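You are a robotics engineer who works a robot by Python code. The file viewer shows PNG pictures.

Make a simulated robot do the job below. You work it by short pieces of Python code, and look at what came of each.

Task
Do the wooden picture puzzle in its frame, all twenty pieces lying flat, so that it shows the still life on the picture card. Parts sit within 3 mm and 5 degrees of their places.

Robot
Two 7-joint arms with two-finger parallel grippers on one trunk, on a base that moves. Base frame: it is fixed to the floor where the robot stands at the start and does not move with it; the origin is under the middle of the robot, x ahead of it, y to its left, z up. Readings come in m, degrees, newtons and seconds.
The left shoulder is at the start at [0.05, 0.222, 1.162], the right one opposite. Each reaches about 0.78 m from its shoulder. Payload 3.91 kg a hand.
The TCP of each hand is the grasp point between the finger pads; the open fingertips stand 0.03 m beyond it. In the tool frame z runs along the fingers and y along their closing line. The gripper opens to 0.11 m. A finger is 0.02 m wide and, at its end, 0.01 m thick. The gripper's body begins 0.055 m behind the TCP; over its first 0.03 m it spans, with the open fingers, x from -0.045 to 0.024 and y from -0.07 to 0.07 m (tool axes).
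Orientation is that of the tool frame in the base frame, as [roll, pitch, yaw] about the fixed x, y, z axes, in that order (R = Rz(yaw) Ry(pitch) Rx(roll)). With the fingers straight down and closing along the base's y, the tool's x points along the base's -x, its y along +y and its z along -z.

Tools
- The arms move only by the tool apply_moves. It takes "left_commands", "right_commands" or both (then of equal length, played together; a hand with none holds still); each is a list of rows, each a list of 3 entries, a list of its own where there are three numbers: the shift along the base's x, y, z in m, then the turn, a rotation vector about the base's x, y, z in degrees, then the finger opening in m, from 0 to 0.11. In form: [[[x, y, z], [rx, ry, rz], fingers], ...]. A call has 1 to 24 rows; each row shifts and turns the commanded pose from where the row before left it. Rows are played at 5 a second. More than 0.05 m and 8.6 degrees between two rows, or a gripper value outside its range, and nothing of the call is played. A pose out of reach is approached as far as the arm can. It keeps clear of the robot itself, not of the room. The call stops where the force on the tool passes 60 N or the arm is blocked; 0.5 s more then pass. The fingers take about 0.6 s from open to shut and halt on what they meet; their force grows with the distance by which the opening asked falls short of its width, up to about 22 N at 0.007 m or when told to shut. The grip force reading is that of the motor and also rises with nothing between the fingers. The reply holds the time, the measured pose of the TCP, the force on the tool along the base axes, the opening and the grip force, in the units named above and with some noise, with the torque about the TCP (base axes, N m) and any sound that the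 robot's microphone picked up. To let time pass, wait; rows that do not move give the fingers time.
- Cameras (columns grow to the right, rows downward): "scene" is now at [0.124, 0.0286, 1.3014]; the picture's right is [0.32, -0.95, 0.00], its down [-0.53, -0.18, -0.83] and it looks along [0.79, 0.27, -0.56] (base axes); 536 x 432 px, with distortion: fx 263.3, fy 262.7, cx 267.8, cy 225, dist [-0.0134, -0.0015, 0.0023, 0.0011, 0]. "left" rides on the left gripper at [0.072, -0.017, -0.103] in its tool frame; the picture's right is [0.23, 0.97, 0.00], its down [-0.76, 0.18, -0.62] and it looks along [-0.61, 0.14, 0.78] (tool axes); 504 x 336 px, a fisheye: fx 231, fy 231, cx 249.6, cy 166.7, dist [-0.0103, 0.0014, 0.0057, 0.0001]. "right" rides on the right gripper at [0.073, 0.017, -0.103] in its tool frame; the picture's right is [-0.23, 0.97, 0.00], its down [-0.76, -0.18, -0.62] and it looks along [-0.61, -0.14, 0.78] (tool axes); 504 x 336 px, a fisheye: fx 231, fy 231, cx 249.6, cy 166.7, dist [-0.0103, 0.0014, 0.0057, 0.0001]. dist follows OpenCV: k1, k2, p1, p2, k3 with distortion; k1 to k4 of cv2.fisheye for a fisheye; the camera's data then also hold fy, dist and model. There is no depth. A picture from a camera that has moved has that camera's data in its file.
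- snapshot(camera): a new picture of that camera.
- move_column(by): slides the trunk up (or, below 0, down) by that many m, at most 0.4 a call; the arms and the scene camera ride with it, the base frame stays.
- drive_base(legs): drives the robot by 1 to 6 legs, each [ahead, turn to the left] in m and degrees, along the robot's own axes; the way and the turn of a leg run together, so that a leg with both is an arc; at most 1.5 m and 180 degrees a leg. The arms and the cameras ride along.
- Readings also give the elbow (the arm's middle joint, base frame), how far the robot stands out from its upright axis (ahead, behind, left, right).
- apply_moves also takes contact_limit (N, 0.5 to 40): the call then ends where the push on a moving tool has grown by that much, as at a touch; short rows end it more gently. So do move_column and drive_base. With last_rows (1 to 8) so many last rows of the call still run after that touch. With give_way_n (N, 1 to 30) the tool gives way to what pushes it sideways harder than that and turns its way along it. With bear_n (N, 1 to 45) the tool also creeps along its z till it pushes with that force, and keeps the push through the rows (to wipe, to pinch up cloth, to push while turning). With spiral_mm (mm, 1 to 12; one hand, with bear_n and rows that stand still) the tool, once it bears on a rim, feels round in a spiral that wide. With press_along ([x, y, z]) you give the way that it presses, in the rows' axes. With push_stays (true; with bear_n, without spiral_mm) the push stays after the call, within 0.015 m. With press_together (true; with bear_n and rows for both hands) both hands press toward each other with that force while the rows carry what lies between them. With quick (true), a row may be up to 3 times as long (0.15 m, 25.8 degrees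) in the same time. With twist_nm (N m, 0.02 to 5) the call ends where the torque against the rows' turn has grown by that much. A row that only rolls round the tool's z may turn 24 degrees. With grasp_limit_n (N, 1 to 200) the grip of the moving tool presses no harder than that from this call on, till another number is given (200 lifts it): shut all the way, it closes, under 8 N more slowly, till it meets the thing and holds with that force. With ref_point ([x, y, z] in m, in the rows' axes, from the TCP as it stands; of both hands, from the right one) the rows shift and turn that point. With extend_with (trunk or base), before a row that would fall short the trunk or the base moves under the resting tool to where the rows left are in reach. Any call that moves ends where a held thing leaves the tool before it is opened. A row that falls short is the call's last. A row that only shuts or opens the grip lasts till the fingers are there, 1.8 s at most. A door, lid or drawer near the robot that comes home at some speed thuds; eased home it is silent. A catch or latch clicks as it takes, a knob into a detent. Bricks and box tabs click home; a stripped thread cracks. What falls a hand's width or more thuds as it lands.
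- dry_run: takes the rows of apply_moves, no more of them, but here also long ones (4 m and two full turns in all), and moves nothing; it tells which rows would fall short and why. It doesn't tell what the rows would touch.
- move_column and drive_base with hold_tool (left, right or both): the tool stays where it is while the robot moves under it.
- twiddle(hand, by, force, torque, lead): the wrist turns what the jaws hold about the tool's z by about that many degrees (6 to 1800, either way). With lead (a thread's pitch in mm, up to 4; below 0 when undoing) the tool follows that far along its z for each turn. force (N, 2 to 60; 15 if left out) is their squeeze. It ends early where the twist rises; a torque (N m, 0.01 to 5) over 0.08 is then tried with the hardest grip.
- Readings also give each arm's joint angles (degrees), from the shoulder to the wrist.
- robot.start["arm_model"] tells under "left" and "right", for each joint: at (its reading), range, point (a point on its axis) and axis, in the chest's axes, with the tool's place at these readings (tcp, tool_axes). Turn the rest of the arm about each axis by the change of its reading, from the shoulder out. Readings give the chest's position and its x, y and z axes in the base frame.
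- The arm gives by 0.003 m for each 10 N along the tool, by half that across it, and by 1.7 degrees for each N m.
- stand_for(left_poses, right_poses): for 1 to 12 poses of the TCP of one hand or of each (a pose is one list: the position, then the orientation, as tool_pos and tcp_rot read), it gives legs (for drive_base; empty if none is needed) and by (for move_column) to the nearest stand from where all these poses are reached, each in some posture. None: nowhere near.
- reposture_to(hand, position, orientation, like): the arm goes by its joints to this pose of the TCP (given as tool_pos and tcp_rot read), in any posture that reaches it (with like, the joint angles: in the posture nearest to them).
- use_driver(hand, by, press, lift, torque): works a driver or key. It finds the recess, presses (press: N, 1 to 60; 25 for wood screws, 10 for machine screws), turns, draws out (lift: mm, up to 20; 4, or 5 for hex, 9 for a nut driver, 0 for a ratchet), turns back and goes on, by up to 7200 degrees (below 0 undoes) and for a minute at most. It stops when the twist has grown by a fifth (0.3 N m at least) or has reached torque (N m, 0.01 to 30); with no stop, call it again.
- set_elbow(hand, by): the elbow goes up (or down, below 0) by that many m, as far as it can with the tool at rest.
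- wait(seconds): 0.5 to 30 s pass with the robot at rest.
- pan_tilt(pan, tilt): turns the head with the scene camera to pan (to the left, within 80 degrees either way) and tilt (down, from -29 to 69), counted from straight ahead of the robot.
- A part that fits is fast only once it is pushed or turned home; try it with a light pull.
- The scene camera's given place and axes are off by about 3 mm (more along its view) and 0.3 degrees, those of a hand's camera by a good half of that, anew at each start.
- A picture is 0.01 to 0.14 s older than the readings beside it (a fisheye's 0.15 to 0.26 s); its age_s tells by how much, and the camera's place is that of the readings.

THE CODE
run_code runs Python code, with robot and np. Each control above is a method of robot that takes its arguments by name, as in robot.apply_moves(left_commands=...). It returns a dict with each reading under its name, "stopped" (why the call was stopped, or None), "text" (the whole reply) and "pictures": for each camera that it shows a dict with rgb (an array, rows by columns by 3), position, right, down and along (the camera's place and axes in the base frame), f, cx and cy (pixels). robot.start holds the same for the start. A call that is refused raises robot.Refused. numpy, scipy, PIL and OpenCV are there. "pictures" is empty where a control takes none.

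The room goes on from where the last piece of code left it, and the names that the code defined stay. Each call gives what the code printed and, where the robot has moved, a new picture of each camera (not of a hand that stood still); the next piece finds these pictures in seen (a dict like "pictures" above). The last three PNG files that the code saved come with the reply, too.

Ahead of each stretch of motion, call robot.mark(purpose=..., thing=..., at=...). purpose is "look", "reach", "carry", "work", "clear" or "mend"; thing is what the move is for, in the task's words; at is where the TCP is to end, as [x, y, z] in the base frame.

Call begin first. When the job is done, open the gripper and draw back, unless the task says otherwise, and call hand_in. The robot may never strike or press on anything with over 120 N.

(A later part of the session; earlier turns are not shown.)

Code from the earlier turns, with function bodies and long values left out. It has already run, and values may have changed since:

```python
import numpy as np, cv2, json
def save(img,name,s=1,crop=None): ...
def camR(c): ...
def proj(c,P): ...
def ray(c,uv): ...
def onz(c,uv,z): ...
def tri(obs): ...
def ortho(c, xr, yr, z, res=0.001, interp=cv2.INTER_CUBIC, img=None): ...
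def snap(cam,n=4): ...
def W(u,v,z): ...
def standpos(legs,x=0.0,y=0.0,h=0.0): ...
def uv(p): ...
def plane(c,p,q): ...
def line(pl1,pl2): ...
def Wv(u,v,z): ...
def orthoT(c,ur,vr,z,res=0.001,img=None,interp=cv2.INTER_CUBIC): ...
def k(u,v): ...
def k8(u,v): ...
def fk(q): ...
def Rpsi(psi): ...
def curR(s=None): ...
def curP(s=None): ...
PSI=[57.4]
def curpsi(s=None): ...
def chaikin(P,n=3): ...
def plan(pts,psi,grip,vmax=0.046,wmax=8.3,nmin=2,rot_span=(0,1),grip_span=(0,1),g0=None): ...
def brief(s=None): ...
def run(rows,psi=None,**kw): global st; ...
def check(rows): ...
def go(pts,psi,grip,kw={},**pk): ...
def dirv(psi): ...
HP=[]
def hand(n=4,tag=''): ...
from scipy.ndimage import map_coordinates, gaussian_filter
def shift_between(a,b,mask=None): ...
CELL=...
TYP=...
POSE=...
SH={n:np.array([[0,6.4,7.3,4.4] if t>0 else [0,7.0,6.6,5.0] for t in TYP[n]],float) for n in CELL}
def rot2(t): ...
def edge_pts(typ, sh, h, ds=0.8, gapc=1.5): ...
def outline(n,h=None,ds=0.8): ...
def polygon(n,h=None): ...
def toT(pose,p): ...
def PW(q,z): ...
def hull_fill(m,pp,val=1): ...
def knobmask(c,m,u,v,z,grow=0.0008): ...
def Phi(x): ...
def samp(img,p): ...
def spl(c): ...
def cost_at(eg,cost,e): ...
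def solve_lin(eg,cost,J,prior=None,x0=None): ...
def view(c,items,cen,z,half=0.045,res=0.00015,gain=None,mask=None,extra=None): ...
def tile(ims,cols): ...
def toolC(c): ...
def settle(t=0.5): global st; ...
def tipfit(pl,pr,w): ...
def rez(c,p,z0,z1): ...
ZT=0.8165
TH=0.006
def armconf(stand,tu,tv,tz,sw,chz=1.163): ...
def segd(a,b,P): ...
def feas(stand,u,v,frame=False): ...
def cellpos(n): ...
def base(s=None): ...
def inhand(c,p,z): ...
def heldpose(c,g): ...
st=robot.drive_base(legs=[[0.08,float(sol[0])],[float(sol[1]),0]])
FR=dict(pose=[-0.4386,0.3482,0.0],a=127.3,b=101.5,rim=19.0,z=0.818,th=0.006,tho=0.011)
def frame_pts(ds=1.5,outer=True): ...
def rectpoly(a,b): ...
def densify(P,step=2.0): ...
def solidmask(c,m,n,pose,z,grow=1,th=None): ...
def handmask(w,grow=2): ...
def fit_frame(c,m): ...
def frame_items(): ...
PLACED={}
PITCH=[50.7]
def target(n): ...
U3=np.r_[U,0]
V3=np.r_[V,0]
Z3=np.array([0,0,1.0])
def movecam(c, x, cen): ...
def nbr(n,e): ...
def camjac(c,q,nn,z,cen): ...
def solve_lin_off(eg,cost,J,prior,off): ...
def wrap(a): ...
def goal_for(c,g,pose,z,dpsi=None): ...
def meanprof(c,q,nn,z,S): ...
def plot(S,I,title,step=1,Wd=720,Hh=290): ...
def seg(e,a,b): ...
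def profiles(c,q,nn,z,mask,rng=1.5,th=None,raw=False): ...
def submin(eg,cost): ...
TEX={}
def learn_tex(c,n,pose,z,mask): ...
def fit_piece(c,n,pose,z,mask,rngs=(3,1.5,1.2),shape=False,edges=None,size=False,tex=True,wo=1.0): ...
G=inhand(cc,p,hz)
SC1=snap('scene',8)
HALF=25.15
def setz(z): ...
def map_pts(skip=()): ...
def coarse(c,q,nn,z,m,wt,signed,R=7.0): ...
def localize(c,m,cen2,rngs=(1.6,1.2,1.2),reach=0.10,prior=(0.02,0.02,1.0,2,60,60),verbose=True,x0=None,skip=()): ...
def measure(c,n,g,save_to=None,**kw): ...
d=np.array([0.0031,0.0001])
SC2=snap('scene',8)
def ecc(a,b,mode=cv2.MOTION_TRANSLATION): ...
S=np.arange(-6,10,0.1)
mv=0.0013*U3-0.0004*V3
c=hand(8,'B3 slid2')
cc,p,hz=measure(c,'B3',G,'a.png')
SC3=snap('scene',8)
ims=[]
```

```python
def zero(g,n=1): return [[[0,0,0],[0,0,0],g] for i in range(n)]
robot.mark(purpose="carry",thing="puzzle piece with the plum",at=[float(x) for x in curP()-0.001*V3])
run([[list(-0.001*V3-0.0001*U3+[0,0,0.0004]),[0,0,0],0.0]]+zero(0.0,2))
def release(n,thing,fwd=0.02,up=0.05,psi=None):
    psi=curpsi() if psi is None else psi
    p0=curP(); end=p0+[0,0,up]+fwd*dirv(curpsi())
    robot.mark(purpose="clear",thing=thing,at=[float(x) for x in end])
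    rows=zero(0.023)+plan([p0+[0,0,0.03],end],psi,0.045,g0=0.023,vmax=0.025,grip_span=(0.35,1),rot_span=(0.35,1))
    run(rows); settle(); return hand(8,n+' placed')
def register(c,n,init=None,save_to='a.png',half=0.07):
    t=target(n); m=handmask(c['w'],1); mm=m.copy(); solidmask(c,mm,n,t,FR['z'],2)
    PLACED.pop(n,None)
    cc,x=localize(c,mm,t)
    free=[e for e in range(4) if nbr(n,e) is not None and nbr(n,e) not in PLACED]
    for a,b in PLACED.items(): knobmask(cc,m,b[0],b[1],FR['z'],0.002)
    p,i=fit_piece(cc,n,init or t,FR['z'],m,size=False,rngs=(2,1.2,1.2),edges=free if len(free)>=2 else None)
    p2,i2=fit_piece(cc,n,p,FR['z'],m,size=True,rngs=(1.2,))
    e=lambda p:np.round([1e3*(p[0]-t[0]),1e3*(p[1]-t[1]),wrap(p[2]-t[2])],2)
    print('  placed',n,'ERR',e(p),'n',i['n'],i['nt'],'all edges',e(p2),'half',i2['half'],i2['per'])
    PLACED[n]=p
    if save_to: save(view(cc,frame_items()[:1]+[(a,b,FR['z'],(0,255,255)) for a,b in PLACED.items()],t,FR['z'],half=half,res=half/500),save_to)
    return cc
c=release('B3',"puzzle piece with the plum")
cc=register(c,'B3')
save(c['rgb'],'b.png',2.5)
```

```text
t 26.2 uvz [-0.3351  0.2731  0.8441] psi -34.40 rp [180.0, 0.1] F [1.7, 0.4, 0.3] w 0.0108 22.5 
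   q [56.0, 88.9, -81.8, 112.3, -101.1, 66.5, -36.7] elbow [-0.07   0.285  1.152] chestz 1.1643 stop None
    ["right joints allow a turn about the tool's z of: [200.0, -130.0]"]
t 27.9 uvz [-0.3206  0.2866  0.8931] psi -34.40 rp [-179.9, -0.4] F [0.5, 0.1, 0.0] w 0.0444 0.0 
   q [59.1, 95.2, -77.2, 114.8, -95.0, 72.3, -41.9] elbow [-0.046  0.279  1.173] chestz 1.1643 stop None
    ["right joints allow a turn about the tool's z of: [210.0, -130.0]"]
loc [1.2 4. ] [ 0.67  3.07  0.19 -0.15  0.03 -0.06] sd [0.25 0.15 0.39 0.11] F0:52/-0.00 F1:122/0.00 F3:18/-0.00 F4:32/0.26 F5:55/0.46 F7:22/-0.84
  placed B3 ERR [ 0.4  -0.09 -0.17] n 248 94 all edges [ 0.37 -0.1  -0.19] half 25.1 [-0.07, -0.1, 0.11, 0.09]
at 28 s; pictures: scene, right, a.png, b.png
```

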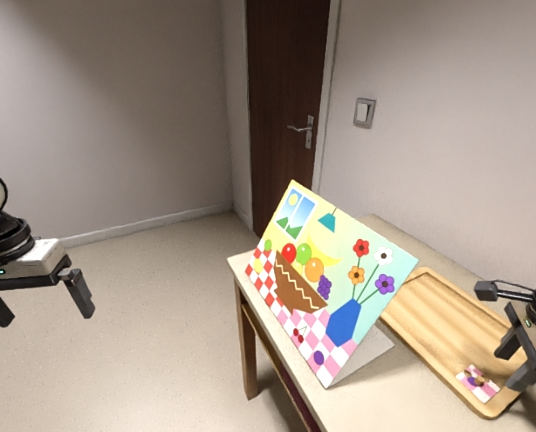

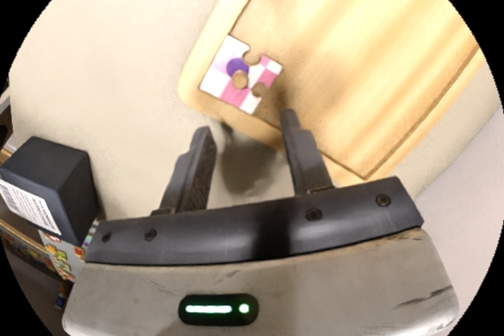

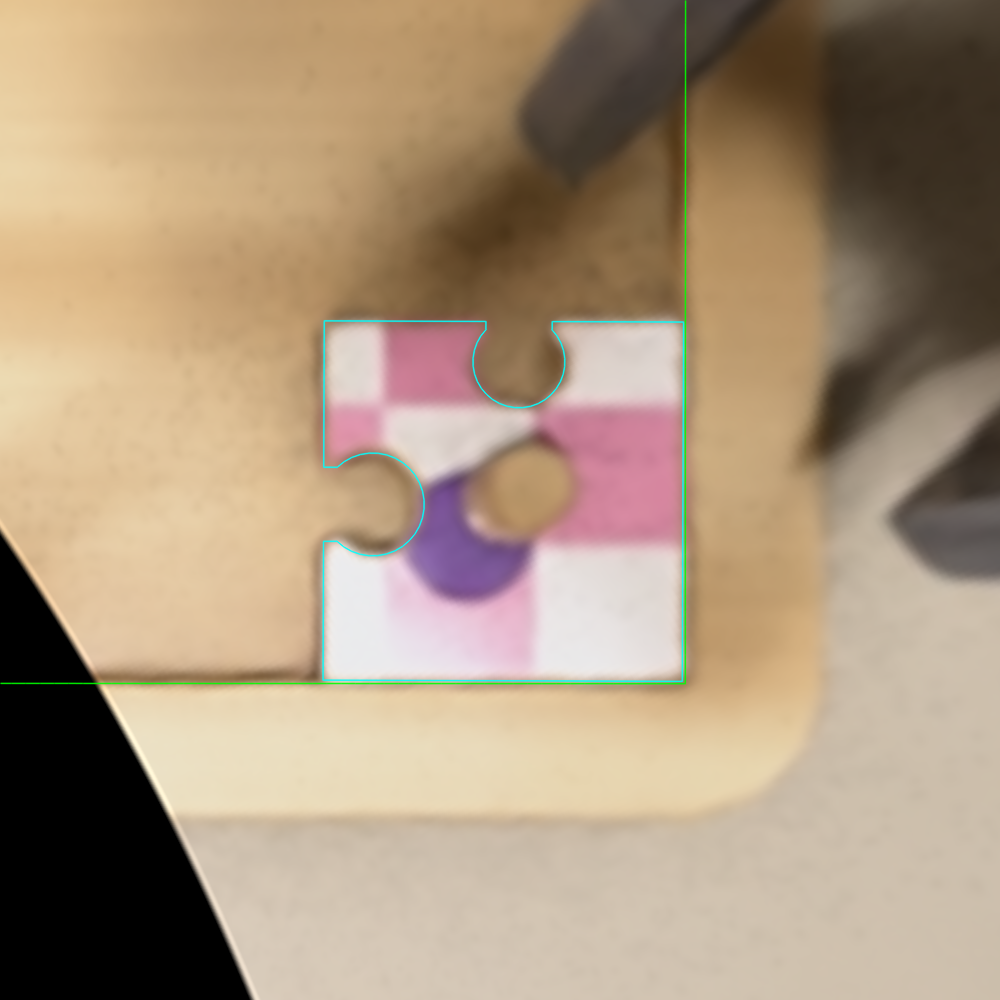

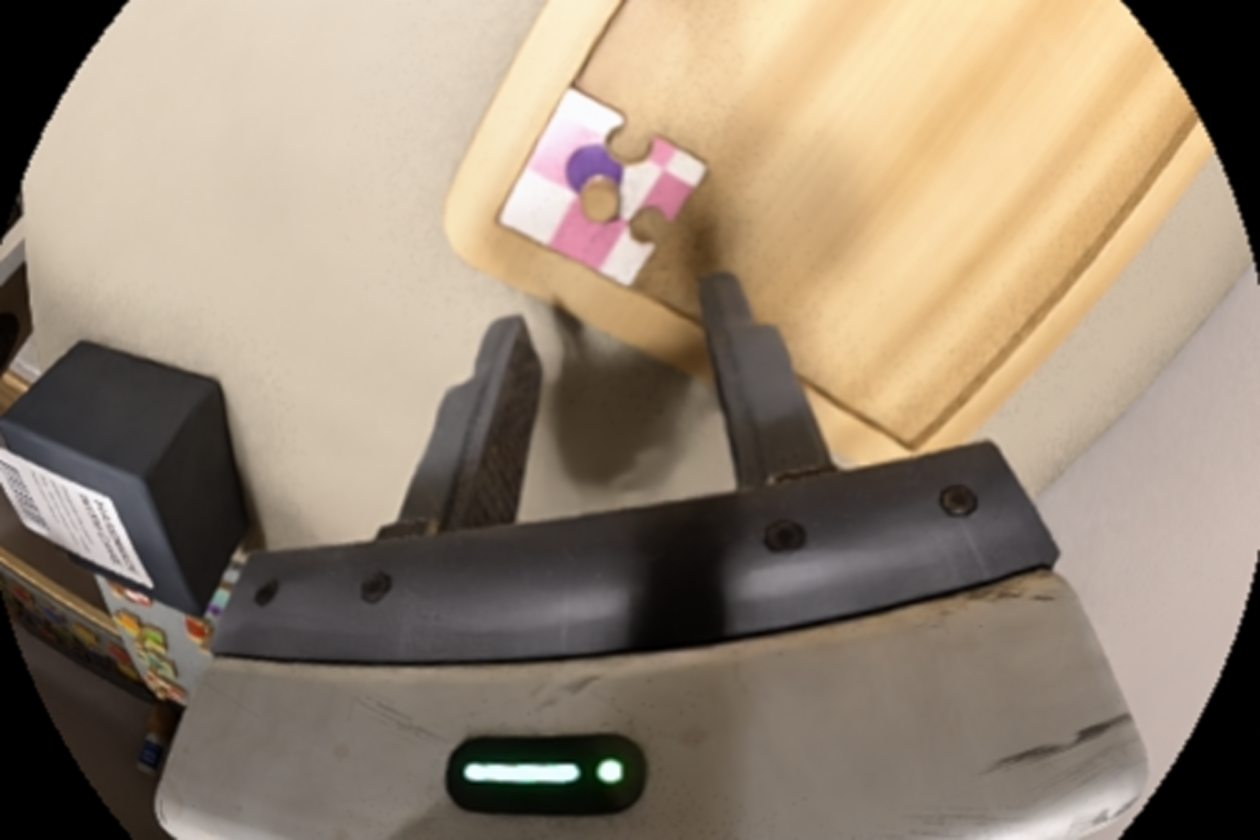

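```python
def turn(h):
    global st
    d=h-st['robot x, y, heading'][2]; rel=curpsi()-st['robot x, y, heading'][2]
    st=robot.drive_base(legs=[[0,float(d)]]); PSI[0]=rel+st['robot x, y, heading'][2]; brief(); print('   base',base())
def find_piece(c,n,p0,z,m,R=8,A=6):
    P,N,E,K=outline(n,ds=1.5); k_=K==0; P=P[k_]; N=N[k_]; best=None
    res=0.25; g=np.arange(-55,55,res); Xg,Yg=np.meshgrid(g,g)
    pp=proj(c,PW(np.array(p0[:2])+1e-3*np.stack([Xg,Yg],-1),z)).astype(np.float32)
    im=np.log(np.clip(cv2.remap(c['rgb'],pp[...,0],pp[...,1],cv2.INTER_CUBIC),0,255)+15); mk=cv2.remap(m,pp[...,0],pp[...,1],cv2.INTER_NEAREST,borderValue=1)
    gx=np.gradient(im,res,axis=1); gy=np.gradient(im,res,axis=0)
    gg=np.arange(-R,R+.01,0.5); D=np.stack(np.meshgrid(gg,gg,indexing='ij'),-1).reshape(-1,2)
    for a in np.arange(-A,A+.1,1.0):
        Rm=rot2(p0[2]+a); q=(P@Rm.T)[None]+D[:,None]; nn=N@Rm.T
        ix=np.round((q[...,0]+55)/res).astype(int); iy=np.round((q[...,1]+55)/res).astype(int)
        gn=gx[iy,ix]*nn[None,:,0,None]+gy[iy,ix]*nn[None,:,1,None]
        s=np.tanh((np.linalg.norm(gn,axis=-1)-0.5*np.maximum(gn.mean(-1),0))/0.3); s=np.where(mk[iy,ix]>0,0.3,s).mean(1)
        j=s.argmax()
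        if best is None or s[j]>best[0]: best=(s[j],[p0[0]+D[j,0]*1e-3,p0[1]+D[j,1]*1e-3,p0[2]+a])
    return best[1]
KNOWN={('B3',1),('B3',2)}
def seed_shape(n):
    for e in range(4):
        b=nbr(n,e)
        if b and (b,(e+2)%4) in KNOWN and (n,e) not in KNOWN:
            t_,r_,d_,_=SH[b][(e+2)%4]; s=TYP[n][e]
            SH[n][e]=[-t_,r_-0.8*s,d_+0.9*s,0]; SH[n][e,3]=SH[n][e,1]*0.7
def study(c,n,save_to='a.png',init=None,coarse_=True):
    m=handmask(c['w'],1); seed_shape(n); p=init or POSE[n]
    if coarse_: p=find_piece(c,n,p,ZT,m)
    TEX.pop(n,None)
    p,i=fit_piece(c,n,p,ZT,m,rngs=(2.5,2.5,1.5,1.2),shape=True,size=True)
    z=c['position'][2]-(c['position'][2]-ZT)*HALF/i['half']; p=rez(c,p,ZT,z)
    p,i=fit_piece(c,n,p,z,m,rngs=(1.2,),shape=True,size=True)
    nt=learn_tex(c,n,p,z,m); POSE[n]=p; REF[n]=(c['i'],p,z)
    for e in i['sh']: KNOWN.add((n,e))
    print('  study',n,np.round(p,4),'z %.4f'%z,'n',i['n'],'mad',i['mad'],i['per'],'tex',nt,{e:np.round(SH[n][e,:3],1).tolist() for e in range(4) if TYP[n][e]})
    for e in range(4):
        b=nbr(n,e)
        if b and (b,(e+2)%4) in KNOWN: print('     mate',e,b,np.round(SH[b][(e+2)%4,:3]*[-1,1,1],1))
    im=view(c,[(n,p,z)],p,z,half=0.045,res=0.00012,mask=m)
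    for q in toT(p,TEX[n][0]): cv2.circle(im,(int((q[0]-p[0]+0.045)/0.00012),int((p[1]+0.045-q[1])/0.00012)),1,(0,0,0),-1)
    if save_to: save(im,save_to)
    return p,z
REF={'B3':(2,POSE['B3'],ZT)}
THING=dict(A2="puzzle piece with the sun",C4="puzzle piece with the window's top right",D4="puzzle piece with the lamp",B5="puzzle piece with the red flower",C1="puzzle piece with the white flower",
 C5="puzzle piece with the window's bottom left",D1="puzzle piece with the window's bottom right",D3="puzzle piece with the banana",B1="puzzle piece with the banana's tip",B2="puzzle piece with the vase's neck",
 A3="puzzle piece with the lime",C2="puzzle piece with the red apple",B4="puzzle piece with the bowl's middle",C3="puzzle piece with the grapes",A1="puzzle piece with the vase",
 D5="puzzle piece with the lemon",D2="puzzle piece with the red cloth",A5="puzzle piece with the bowl's foot",A4="puzzle piece with the cherries",B3="puzzle piece with the plum")
ZG=0.846
def lookpose(n,psi): return PW(np.array(POSE[n][:2]),ZG+0.036)+0.016*dirv(psi)
def approach(n,psi,via=(),**pk):
    robot.mark(purpose="reach",thing=THING[n],at=W(POSE[n][0],POSE[n][1],ZG))
    go([np.array(W(*v)) for v in via]+[lookpose(n,psi)],psi,0.045,**pk); settle()
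    return hand(8,n+' look')
robot.mark(purpose="reach",thing=THING['A4'],at=W(POSE['A4'][0],POSE['A4'][1],ZG))
turn(53)
c=approach('A4',-168,via=[(0.15,0.30,0.91)])
p,z=study(c,'A4')
save(c['rgb'],'b.png',2.5)
```

```text
t 33.0 uvz [-0.1949  0.3076  0.8933] psi -48.10 rp [-180.0, -0.3] F [0.3, -0.3, 0.4] w 0.0444 0.0 
   q [59.1, 95.2, -77.2, 114.8, -95.0, 72.3, -41.9] elbow [0.07  0.233 1.171] chestz 1.1643 stop stopped in leg 1: the robot was blocked (the scanner: something stands in the base's way); the commanded pose is now the measured one
    ['stops so far: 1', "stopped in leg 1: the robot was blocked (the scanner: something stands in the base's way); the commanded pose is now the measured one"]
   base [-0.1714 -0.2307 69.6   ]
t 36.8 uvz [0.3219 0.3033 0.8838] psi -168.20 rp [-179.7, -0.1] F [-0.3, -0.1, 1.0] w 0.0444 0.0 
   q [76.7, 132.0, -121.0, 57.3, -57.0, 62.5, -27.9] elbow [0.188 0.082 1.2  ] chestz 1.1638 stop None
    ["right joints allow a turn about the tool's z of: [240.0, -150.0]", 'stops so far: 1']
  study A4 [0.3168 0.3191 3.2698] z 0.8165 n 289 mad 0.13 [-0.07, -0.07, -0.12, 0.3] tex 139 {0: [-0.5, 5.9, 7.3], 1: [0.5, 7.7, 5.8], 2: [-1.6, 5.7, 6.9]}
     mate 0 B3 [-0.5  7.2  6.9]
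at 37 s; pictures: scene, right, left, a.png, b.png
```

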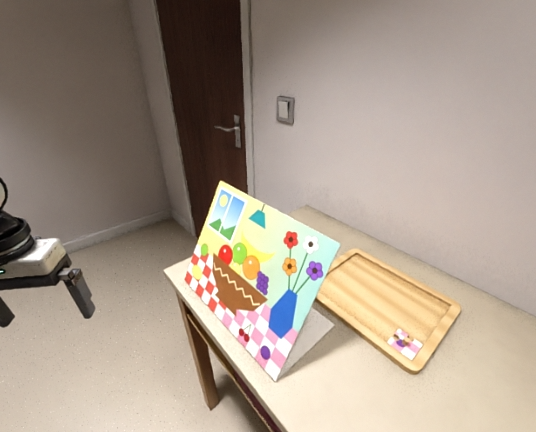

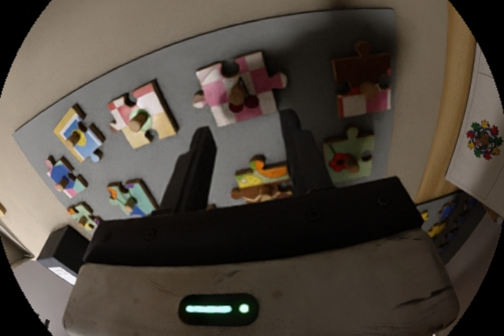

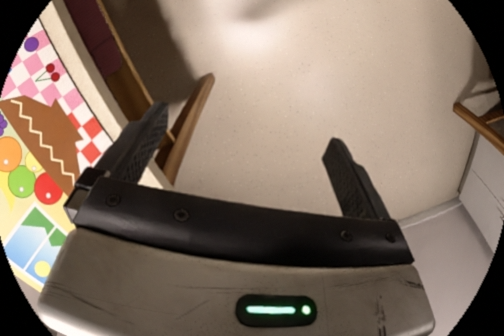

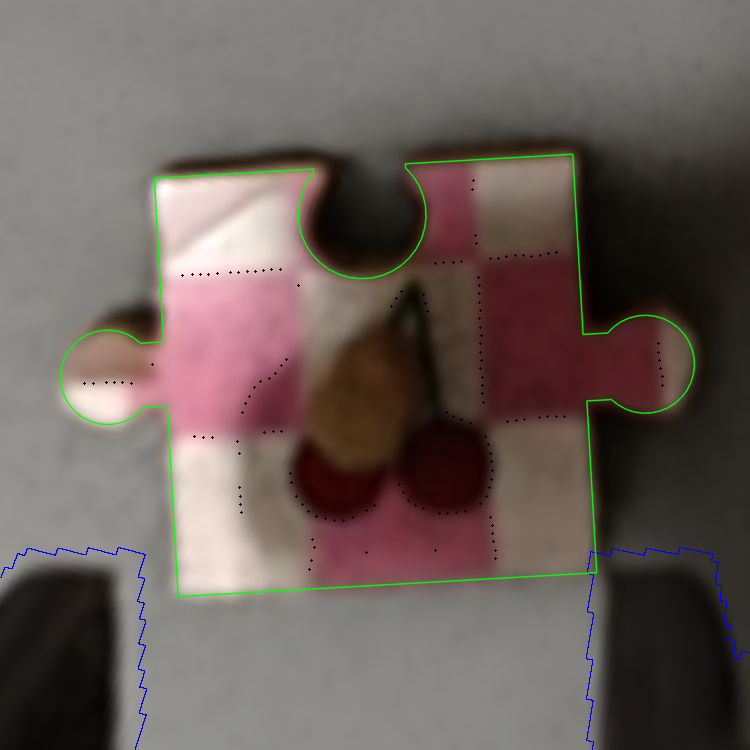

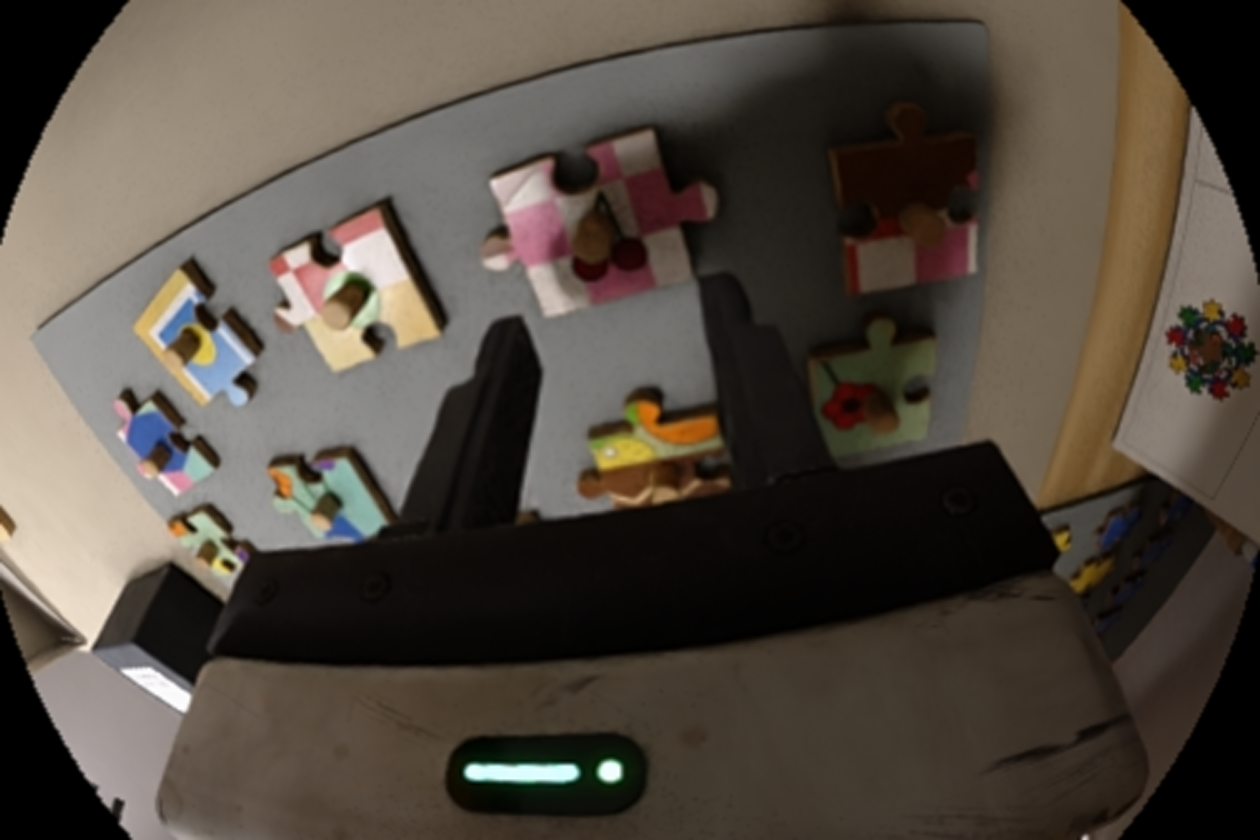

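```python
def line_rows(pts,psis,n=6,g=0.045):
    rows=[]; p=curP(); a=curpsi()
    for q,b in zip(pts,psis):
        q=np.array(q); rows+=[[[float(x) for x in (q-p)/n],[0,0,float((b-a)/n)],g]]*n; p=q; a=b
    return rows
for n in CELL:
    if n in PLACED: continue
    t=robot.dry_run(right_commands=line_rows([W(POSE[n][0],POSE[n][1],0.9),W(POSE[n][0],POSE[n][1],ZG)],[-190,-190]))['text']
    print(n,t[:330].replace('\n',' | '))
x0,y0,h0=st['robot x, y, heading']
seenst=set()
for u in (-0.5,-0.3,-0.1,0.1,0.3,0.45):
  for v in (0.05,0.3,0.45,0.52,0.56):
    for hand_ in ('right','left'):
        r=robot.stand_for(**{hand_+'_poses':[W(u,v,0.95)+[180,0,180]]})
        if r['legs']:
            x,y,h=standpos(r['legs'],x0,y0,h0); seenst.add((round(wrap(h)),)+tuple(np.round(uv([x,y]),3)[::-1])+(r['by'],))
for s in sorted(seenst): print([float(x) for x in s])
```

```text
A2 every row is in reach
C4 every row is in reach
D4 every row is in reach
B5 every row is in reach
C1 every row is in reach
C5 every row is in reach
D1 right hand would fall short: row 6, 7, 8, 9, 10, 11, 12 (row 6: joint 4 at its end (1 is at the shoulder); short by 0.047 m and 3.0 degrees; the last pose is in reach with the trunk moved by 0.05 m; with extend_with the robot looks for a place from which the rows are in reach)
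D3 every row is in reach
B1 every row is in reach
B2 every row is in reach
A3 every row is in reach
C2 every row is in reach
B4 every row is in reach
C3 every row is in reach
A1 every row is in reach
D5 every row is in reach
D2 every row is in reach
A5 right hand would fall short: row 5, 6, 9, 10, 11 (row 5: the arm is stretched; short by 0.016 m and 3.0 degrees; no clear posture reaches the last pose from here; it does with the tool turned by [-25.0, -17.0, 0.0] degrees about the base axes; with extend_with the robot looks for a place from which the rows are in reach)
A4 every row is in reach
[-20.0, -0.265, 0.162, 0.0]
[-20.0, -0.254, -0.275, 0.0]
[-20.0, -0.248, -0.005, 0.0]
[10.0, -0.225, 0.099, 0.0]
[10.0, -0.202, 0.202, 0.0]
[10.0, -0.19, -0.235, 0.0]
[10.0, -0.185, 0.036, 0.0]
[40.0, -0.231, -0.171, -0.1]
[40.0, 0.247, -1.201, 0.0]
[55.0, -0.265, 0.162, 0.0]
[70.0, -0.311, -0.045, 0.0]
[70.0, -0.265, 0.162, 0.0]
[70.0, -0.254, -0.275, 0.0]
[70.0, -0.248, -0.005, 0.0]
[85.0, -0.237, -0.442, 0.0]
[100.0, -0.231, -0.171, 0.0]
[100.0, -0.214, -0.338, 0.0]
[100.0, -0.208, -0.068, 0.0]
[100.0, -0.202, 0.202, 0.0]
[160.0, -0.225, 0.099, 0.0]
at 37 s; pictures: scene
```

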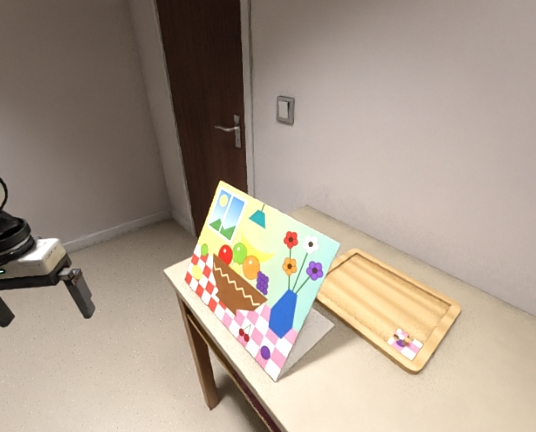

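```python
def learn_tex(c,n,pose,z,mask):
    res=0.2; g=np.arange(-40,40,res); Xg,Yg=np.meshgrid(g,g); m=mask.copy(); knobmask(c,m,pose[0],pose[1],z,grow=0.0012)
    pp=proj(c,PW(toT(pose,np.stack([Xg,Yg],-1)),z)).astype(np.float32)
    im=np.log(np.clip(cv2.remap(c['rgb'],pp[...,0],pp[...,1],cv2.INTER_CUBIC),0,255)+15)
    ins=np.zeros(Xg.shape,np.uint8); cv2.fillPoly(ins,[((polygon(n)+40)/res).astype(np.int32)],1)
    ins=cv2.distanceTransform(ins,cv2.DIST_L2,5)*res>2.6
    f=cv2.GaussianBlur(im,(0,0),0.4/res); gx=np.gradient(f,res,axis=1); gy=np.gradient(f,res,axis=0)
    a,b,d=[cv2.GaussianBlur(x.sum(-1),(0,0),0.5/res) for x in (gx*gx,gx*gy,gy*gy)]
    ang=0.5*np.arctan2(2*b,a-d); coh=np.hypot(a-d,2*b)/(a+d+1e-9); mag=np.sqrt(a+d)
    nx,ny=np.cos(ang),np.sin(ang)
    f2=cv2.GaussianBlur(im,(0,0),1.0/res); gn=np.gradient(f2,res,axis=1)*nx[...,None]+np.gradient(f2,res,axis=0)*ny[...,None]
    chroma=np.linalg.norm(gn-gn.mean(-1,keepdims=True),axis=-1); frac=chroma/(np.linalg.norm(gn,axis=-1)+1e-6)
    iy,ix=np.mgrid[:len(g),:len(g)]
    mx=(mag>=map_coordinates(mag,[iy+ny,ix+nx],order=1))&(mag>=map_coordinates(mag,[iy-ny,ix-nx],order=1))&ins&(coh>0.9)&(mag>0.085)&(chroma>0.025)&(frac>0.24)
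    P=np.stack([Xg[mx],Yg[mx]],-1); N=np.stack([nx[mx],ny[mx]],-1); keep=[]
    for j in np.argsort(-mag[mx]):
        if not keep or np.linalg.norm(P[keep]-P[j],axis=1).min()>0.9: keep.append(j)
    if len(keep)<3: TEX[n]=(np.zeros((0,2)),np.zeros((0,2))); return 0
    P=P[keep]; N=N[keep]
    eg,cost,ok,sg,rel=profiles(c,toT(pose,P),N@rot2(pose[2]).T,z,m,1.2,th=0.0,raw=True)
    e=submin(eg,cost); ok&=(rel<0.07)&(np.abs(e)<0.6)
    TEX[n]=((P+e[:,None]*N)[ok],N[ok]); return int(ok.sum())
print(learn_tex(HP[-1],'A4',p,z,handmask(0.045,1)))
GP=np.array([0.004,-0.002,0.0286])
def grasp(n,save_to='b.png'):
    global G
    ci,p,z=REF[n]; c=HP[ci]; tp,tR=toolC(c)
    d=PW(np.array(p[:2]),z)-(tp+tR@GP); p0=curP()
    robot.mark(purpose="reach",thing=THING[n],at=[float(x) for x in p0+d])
    rows=plan([p0+d+[0,0,0.017],p0+d+[0,0,0.003]],curpsi(),0.03,vmax=0.012,grip_span=(0,0.6))+[[[0,0,-0.0015],[0,0,0],0.03]]*4
    run(rows,contact_limit=2.5); touched=st['stopped'] is not None; dz=curP()[2]-(p0+d)[2]
    run(zero(0.0,3))
    c=hand(8,n+' gripped'); tp,tR=toolC(c); P=tp+tR@GP; m=handmask(0.011,1)
    p0_=find_piece(c,n,list(uv(P))+[p[2]],P[2],m,R=4,A=4)
    p1,i=fit_piece(c,n,p0_,P[2],m,size=True,rngs=(2,1.2,1.2))
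    G=inhand(c,p1,P[2]); G['name']=n
    print('  grasp touched',touched,'dz %.1f'%(dz*1e3),'G',np.round(G['p']*1e3,2),'theta %.2f'%p1[2],'half',i['half'],'n',i['n'],i['nt'],'mad',i['mad'],i['per'])
    if save_to: save(view(c,[(n,p1,P[2])],p1,P[2],half=0.045,res=0.00012),save_to)
    return p1
p1=grasp('A4')
```

```text
85
t 40.1 uvz [0.3165 0.3151 0.8462] psi -168.20 rp [179.7, -0.1] F [-0.5, -0.3, 0.3] w 0.0295 0.0 
   q [83.4, 127.9, -128.0, 53.0, -57.5, 59.6, -27.7] elbow [0.182 0.097 1.172] chestz 1.1638 stop stopped in row 9 (right hand): the force on the tool changed by as much as was asked; the commanded pose now lies on the row's line, as far along as the tool got
    ["right joints allow a turn about the tool's z of: [220.0, -140.0]", 'stops so far: 1', "stopped in row 9 (right hand): the force on the tool changed by as much as was asked; the commanded pose now lies on the row's line, as far along as the tool got"]
t 41.1 uvz [0.3165 0.315  0.8464] psi -168.20 rp [179.7, -0.1] F [-0.9, 0.3, 0.2] w 0.0109 21.9 
   q [83.4, 127.9, -128.0, 53.0, -57.5, 59.7, -27.7] elbow [0.182 0.097 1.172] chestz 1.1638 stop None
    ["right joints allow a turn about the tool's z of: [220.0, -140.0]", 'stops so far: 1']
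  grasp touched True dz -0.7 G [ 6.59 -2.18 28.6 ] theta 3.64 half 24.9 n 262 46 mad 0.27 [-0.01, 0.11, -0.06, 1.49]
at 41 s; pictures: scene, right, b.png
```

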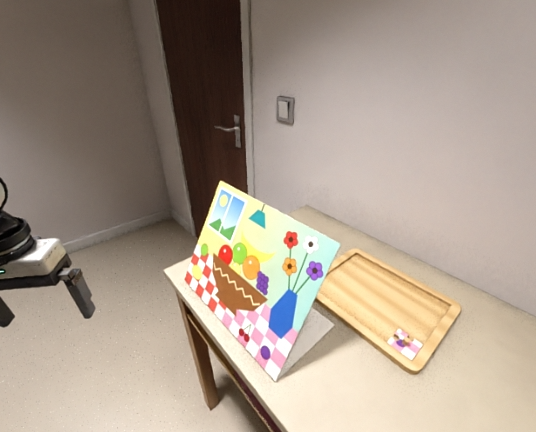

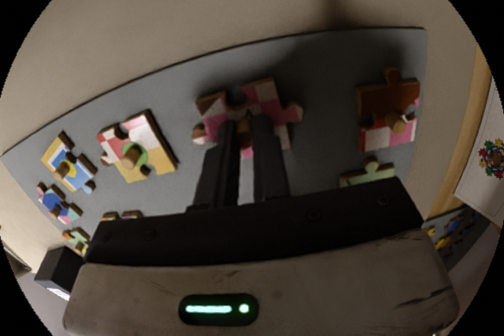

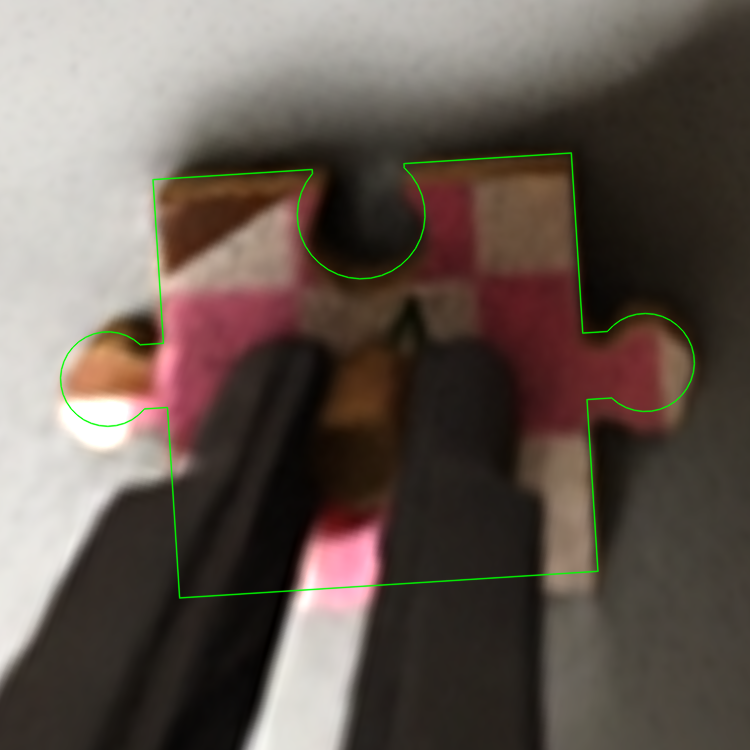

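```python
def find_piece(c,n,p0,z,m,R=8,A=6):
    P,N,E,K=outline(n,ds=1.3); wt=np.where(K==0,1.0,0.35); best=None; sol=np.ones(len(P))
    if n in TEX and len(TEX[n][0]):
        P=np.vstack([P,TEX[n][0]]); N=np.vstack([N,TEX[n][1]]); wt=np.r_[wt,np.full(len(TEX[n][0]),1.2)]; sol=np.r_[sol,np.zeros(len(TEX[n][0]))]
    res=0.25; g=np.arange(-60,60,res); Xg,Yg=np.meshgrid(g,g)
    pp=proj(c,PW(np.array(p0[:2])+1e-3*np.stack([Xg,Yg],-1),z)).astype(np.float32)
    im=np.log(np.clip(cv2.remap(c['rgb'],pp[...,0],pp[...,1],cv2.INTER_CUBIC),0,255)+15); mk=cv2.remap(m,pp[...,0],pp[...,1],cv2.INTER_NEAREST,borderValue=1)
    gx=np.gradient(im,res,axis=1); gy=np.gradient(im,res,axis=0)
    gg=np.arange(-R,R+.01,0.5); D=np.stack(np.meshgrid(gg,gg,indexing='ij'),-1).reshape(-1,2)
    for a in np.arange(-A,A+.1,1.0):
        Rm=rot2(p0[2]+a); q0=P@Rm.T; nn=N@Rm.T
        d=(np.array(p0[:2])+1e-3*q0-uv(c['position']))/(c['position'][2]-z+TH); w=np.maximum(0,-(nn*d).sum(1))*TH*1e3*sol
        tot=0
        for off,ww in ((0*w,wt),(w,wt*0.5*(w>1.3))):
            q=(q0+off[:,None]*nn)[None]+D[:,None]
            ix=np.round((q[...,0]+60)/res).astype(int); iy=np.round((q[...,1]+60)/res).astype(int)
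            gn=gx[iy,ix]*nn[None,:,0,None]+gy[iy,ix]*nn[None,:,1,None]
            s=np.tanh(np.linalg.norm(gn,axis=-1)/0.3); tot=tot+(np.where(mk[iy,ix]>0,0.35,s)*ww).sum(1)
        j=tot.argmax()
        if best is None or tot[j]>best[0]: best=(tot[j],[p0[0]+D[j,0]*1e-3,p0[1]+D[j,1]*1e-3,p0[2]+a])
    return best[1]
def fit_grip(c,n,th,save_to='b.png',zt=0.0286):
    global G
    tp,tR=toolC(c); P=tp+tR@np.r_[GP[:2],zt]; m=handmask(0.011,1)
    p0_=find_piece(c,n,list(uv(P))+[th],P[2],m,R=4,A=4)
    p1,i=fit_piece(c,n,p0_,P[2],m,size=True,rngs=(1.5,1.2,1.2))
    G=inhand(c,p1,P[2]); G['name']=n
    print('  G',np.round(G['p']*1e3,2),'theta %.2f'%p1[2],'half',i['half'],'n',i['n'],i['nt'],'mad',i['mad'],i['per'])
    if save_to: save(view(c,[(n,p1,P[2])],p1,P[2],half=0.045,res=0.00012),save_to)
    return p1
def grasp(n,save_to='b.png'):
    ci,p,z=REF[n]; c=HP[ci]; tp,tR=toolC(c)
    d=PW(np.array(p[:2]),z)-(tp+tR@GP); p0=curP()
    robot.mark(purpose="reach",thing=THING[n],at=[float(x) for x in p0+d])
    rows=plan([p0+d+[0,0,0.017],p0+d+[0,0,0.003]],curpsi(),0.03,vmax=0.012,grip_span=(0,0.6))+[[[0,0,-0.0015],[0,0,0],0.03]]*4
    run(rows,contact_limit=2.5); touched=st['stopped'] is not None; dz=curP()[2]-(p0+d)[2]
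    run(zero(0.0,3))
    print('  grasp touched',touched,'dz %.1f'%(dz*1e3))
    return fit_grip(hand(8,n+' gripped'),n,p[2],save_to)
def brief(s=None):
    s=s or st; p=curP(s); e=np.array(s['right_elbow'])
    snd=[l for l in s['text'].split('\n') if not any(l.startswith(x) for x in ('clock','left_','right_','trunk travel','robot x','stands out','chest ','head pan','right joints allow','stops so far: 1','stopped in'))]
    print('t',s['clock'],'uvz',np.round(np.r_[uv(p),p[2]],4),'psi %.1f'%curpsi(s),'F',s['right_ft_force'],'w',s['right_gripper_width'],'q',[int(round(x)) for x in s['right_joint angles']],'elb',np.round(np.r_[uv(e),e[2]],2),(s['stopped'] or '')[:75],snd or '')
p1=fit_grip(HP[-1],'A4',3.3)
```

```text
G [ 4.51 -2.17 28.6 ] theta 3.54 half 25.0 n 257 44 mad 0.18 [-0.0, -0.12, -0.02, 0.07]
at 41 s; pictures: b.png
```

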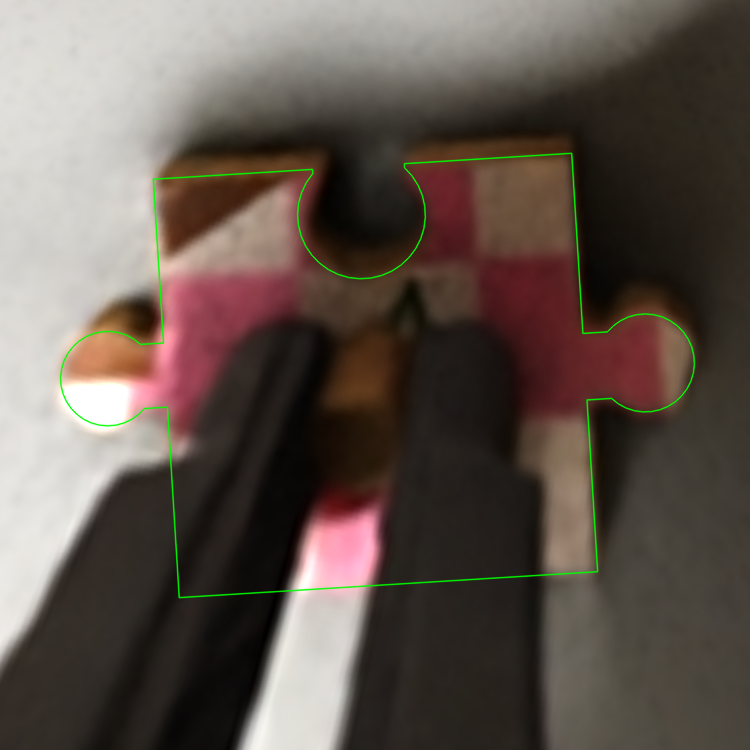

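```python
ZTIP=0.0292
p1=fit_grip(HP[-1],'A4',3.3,None,ZTIP)
OFFS=[np.array([1.0,2.6,0.5])]
def aim(n):
    t=np.array(target(n)); dev=[]
    for e in range(4):
        b=nbr(n,e)
        if b in PLACED:
            pb=PLACED[b]; off=-PITCH[0]*(rot2(90*e)@[1,0]); q=toT(pb,off)
            dev.append([q[0]-t[0],q[1]-t[1],wrap(pb[2]-t[2])])
    if not dev: return list(t)
    d=np.mean(dev,0); return list(t+d*[0.6,0.6,0.4])
def fused(c):
    tp,tR=toolC(c); d=dict(c); d['position']=c['position']+0.7*(c['tp']-tp); return d
def mapcam(c):
    o=np.mean(OFFS[-6:],0); d=fused(c); d['position']=d['position']+1e-3*(o[0]*U3+o[1]*V3+o[2]*Z3); return d
def measure(c,n,g,save_to=None,upd=True,**kw):
    global G
    t=aim(n); c=fused(c); c1=mapcam(c); hp,hz=heldpose(c,g); m=handmask(0.011,1); solidmask(c,m,n,hp,hz,0)
    cc,x=localize(c,m,t,**kw)
    hp,hz=heldpose(cc,g); p,i=fit_piece(cc,n,hp,hz,handmask(0.011,1),size=True,rngs=(1.5,1.2))
    sh=(np.array(p)-hp)*[1e3,1e3,1]
    if upd:
        if np.abs(sh[:2]).max()<0.5 and abs(sh[2])<0.8: p=list((np.array(p)+hp)/2)
        G=inhand(cc,p,hz); G['name']=n
    err=np.array([1e3*(p[0]-t[0]),1e3*(p[1]-t[1]),wrap(p[2]-t[2])]); h=1e3*(hz-FR['z'])
    print('  shift',np.round(sh,2),'half',i['half'],'n',i['n'],i['nt'],'| ERR',np.round(err,2),'height %.2f'%h)
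    if save_to: save(view(cc,frame_items()[:1]+[(a,b,FR['z'],(0,255,255)) for a,b in PLACED.items()]+[(n,p,hz)],t,FR['z'],half=0.07,res=0.00016),save_to)
    global M; M=dict(cc=cc,p=p,hz=hz,err=err,h=h,x=x,n=n)
    return M
def carry(n,dpsi=None,via=(),h=13,save_to='a.png',lift=0.03,**pk):
    c=mapcam(HP[-1]); t=aim(n); goal,psi=goal_for(c,G,t,FR['z']+h*1e-3,dpsi)
    robot.mark(purpose="carry",thing=THING[n],at=[float(x) for x in goal-[0,0,h*1e-3]])
    p0=curP()
    go([p0+[0,0,0.06]]+[np.array(W(*v)) for v in via]+[goal+[0,0,0.062],goal],psi,0.0,g0=0.0,rot_span=(0.04,0.93),**pk)
    settle(); c=hand(8,n+' hover'); m=measure(c,n,G,save_to); OFFS.append(m['x'][:3]); return m
STEPS=[]
def step(h,save_to='a.png',gain=1.0):
    n=M['n']; goal,psi=goal_for(M['cc'],G,aim(n),FR['z']+h*1e-3); d=goal-curP(); da=psi-curpsi()
    d[:2]*=gain; k_=max(1,int(np.ceil(np.linalg.norm(d)/0.004)))
    run([[[float(x) for x in d/k_],[0,0,float(da/k_)],0.0]]*k_)
    settle(); e0=M['err']; m=measure(hand(8,n+' step'),n,G,save_to); STEPS.append((e0,m['err'])); return m
m=carry('A4',via=[(0.0,0.33,0.90)])
```

```text
G [ 4.2  -2.26 29.2 ] theta 3.52 half 25.1 n 256 44 mad 0.18 [0.0, -0.14, -0.08, 0.11]
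t 45.3 uvz [-0.3854  0.2631  0.8598] psi -171.4 F [0.6, 0.3, 0.8] w 0.0109 q [48, 54, -55, 96, -113, 92, 96] elb [-0.1   0.26  1.05]  
loc [3.8 0.2] [ 3.9  -0.02 -0.23  0.18 -0.1   0.06] sd [0.09 0.11 0.23 0.05] B3:91/-0.13 B3t:59/-0.13 F0:19/-0.26 F2:86/0.00 F3:92/0.05 F4:27/0.27 F6:41/0.46 F7:60/-0.07
  shift [ 0.21 -0.    0.43] half 25.07 n 257 44 | ERR [ 4.71 -4.37  0.7 ] height 14.35
at 46 s; pictures: scene, right, a.png
```

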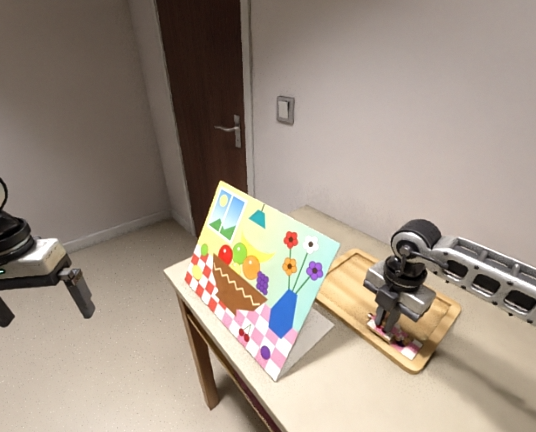

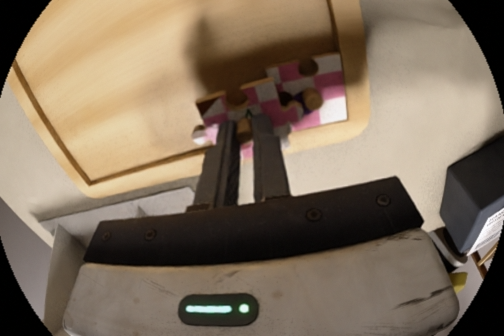

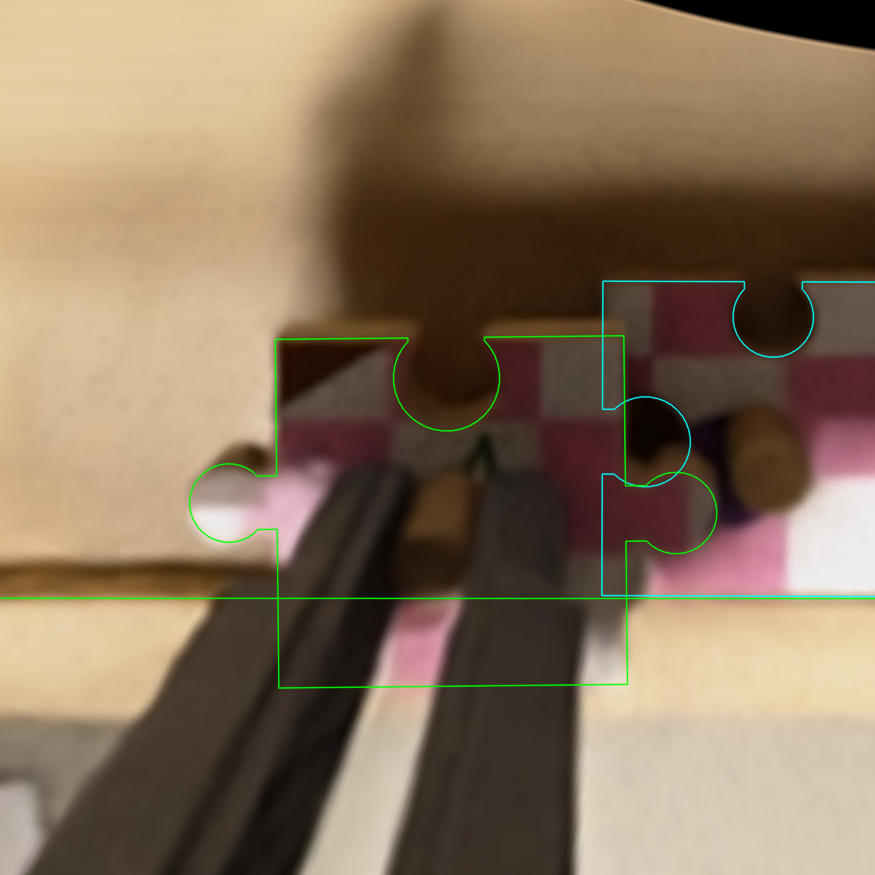

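```python
m=step(8.5)
```

```text
t 46.9 uvz [-0.391   0.27    0.8527] psi -172.4 F [-0.2, 0.0, 0.4] w 0.0109 q [49, 52, -55, 94, -114, 92, 96] elb [-0.1   0.26  1.04]  
loc [ 4.2 -0.8] [ 4.27 -0.47  0.53  0.16 -0.14  0.07] sd [0.08 0.11 0.22 0.05] B3:70/-0.07 B3t:74/-0.07 F0:22/-0.05 F2:90/0.04 F3:85/0.10 F4:29/0.24 F6:43/0.70 F7:59/-0.22
  shift [ 0.08 -0.1   0.36] half 25.25 n 257 44 | ERR [-0.89  1.66 -0.14] height 7.97
at 47 s; pictures: scene, right, a.png
```

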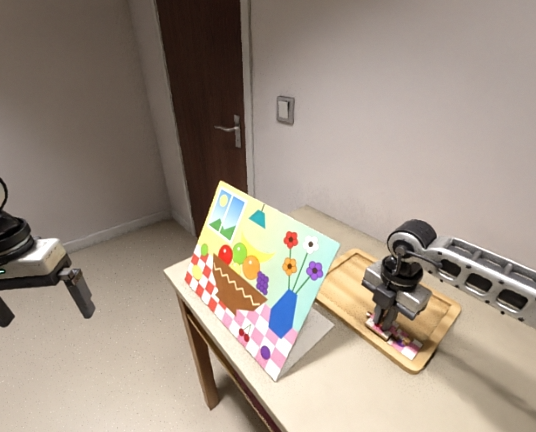

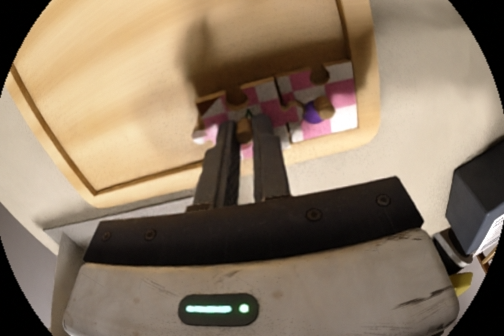

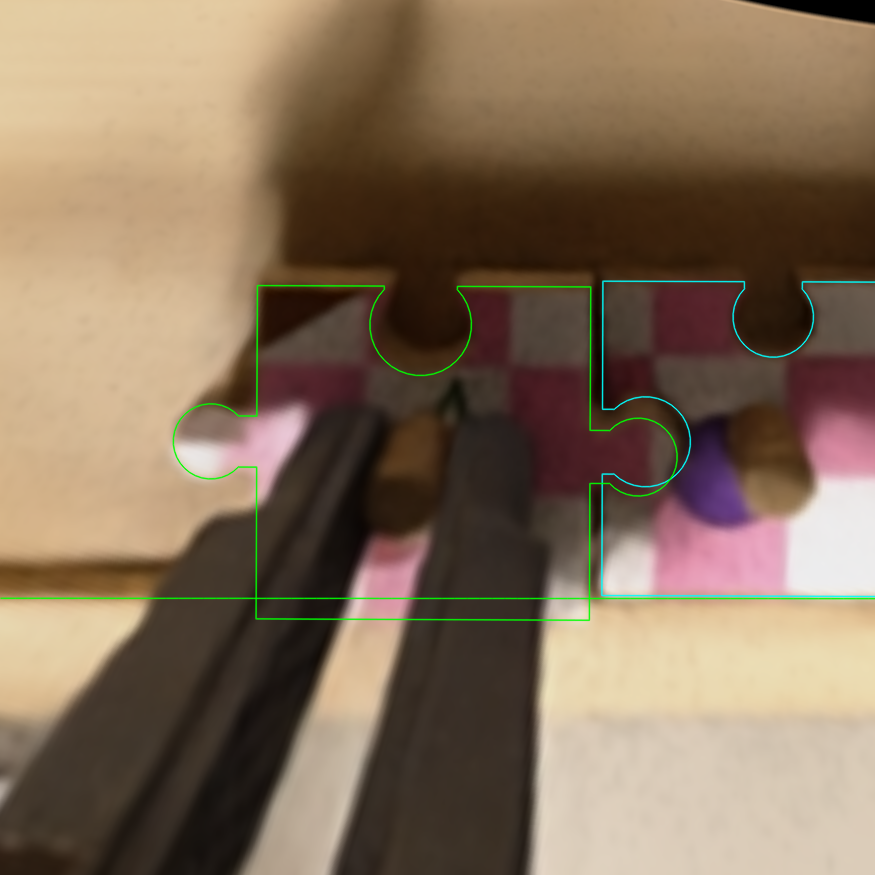

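```python
m=step(7.3)
```

```text
t 47.8 uvz [-0.3899  0.2672  0.8512] psi -172.4 F [-0.3, -0.4, -0.2] w 0.0109 q [48, 52, -55, 94, -114, 92, 96] elb [-0.1   0.26  1.04]  
loc [ 4.  -0.5] [ 4.58 -0.21  0.61  0.13 -0.13  0.1 ] sd [0.08 0.11 0.22 0.05] B3:69/-0.05 B3t:74/-0.04 F0:21/-0.05 F2:87/0.02 F3:87/0.02 F4:28/0.18 F6:42/0.69 F7:59/-0.07
  shift [-0.12 -0.12 -0.15] half 25.18 n 257 44 | ERR [ 0.22 -0.49 -0.21] height 6.75
at 48 s; pictures: scene, a.png
```

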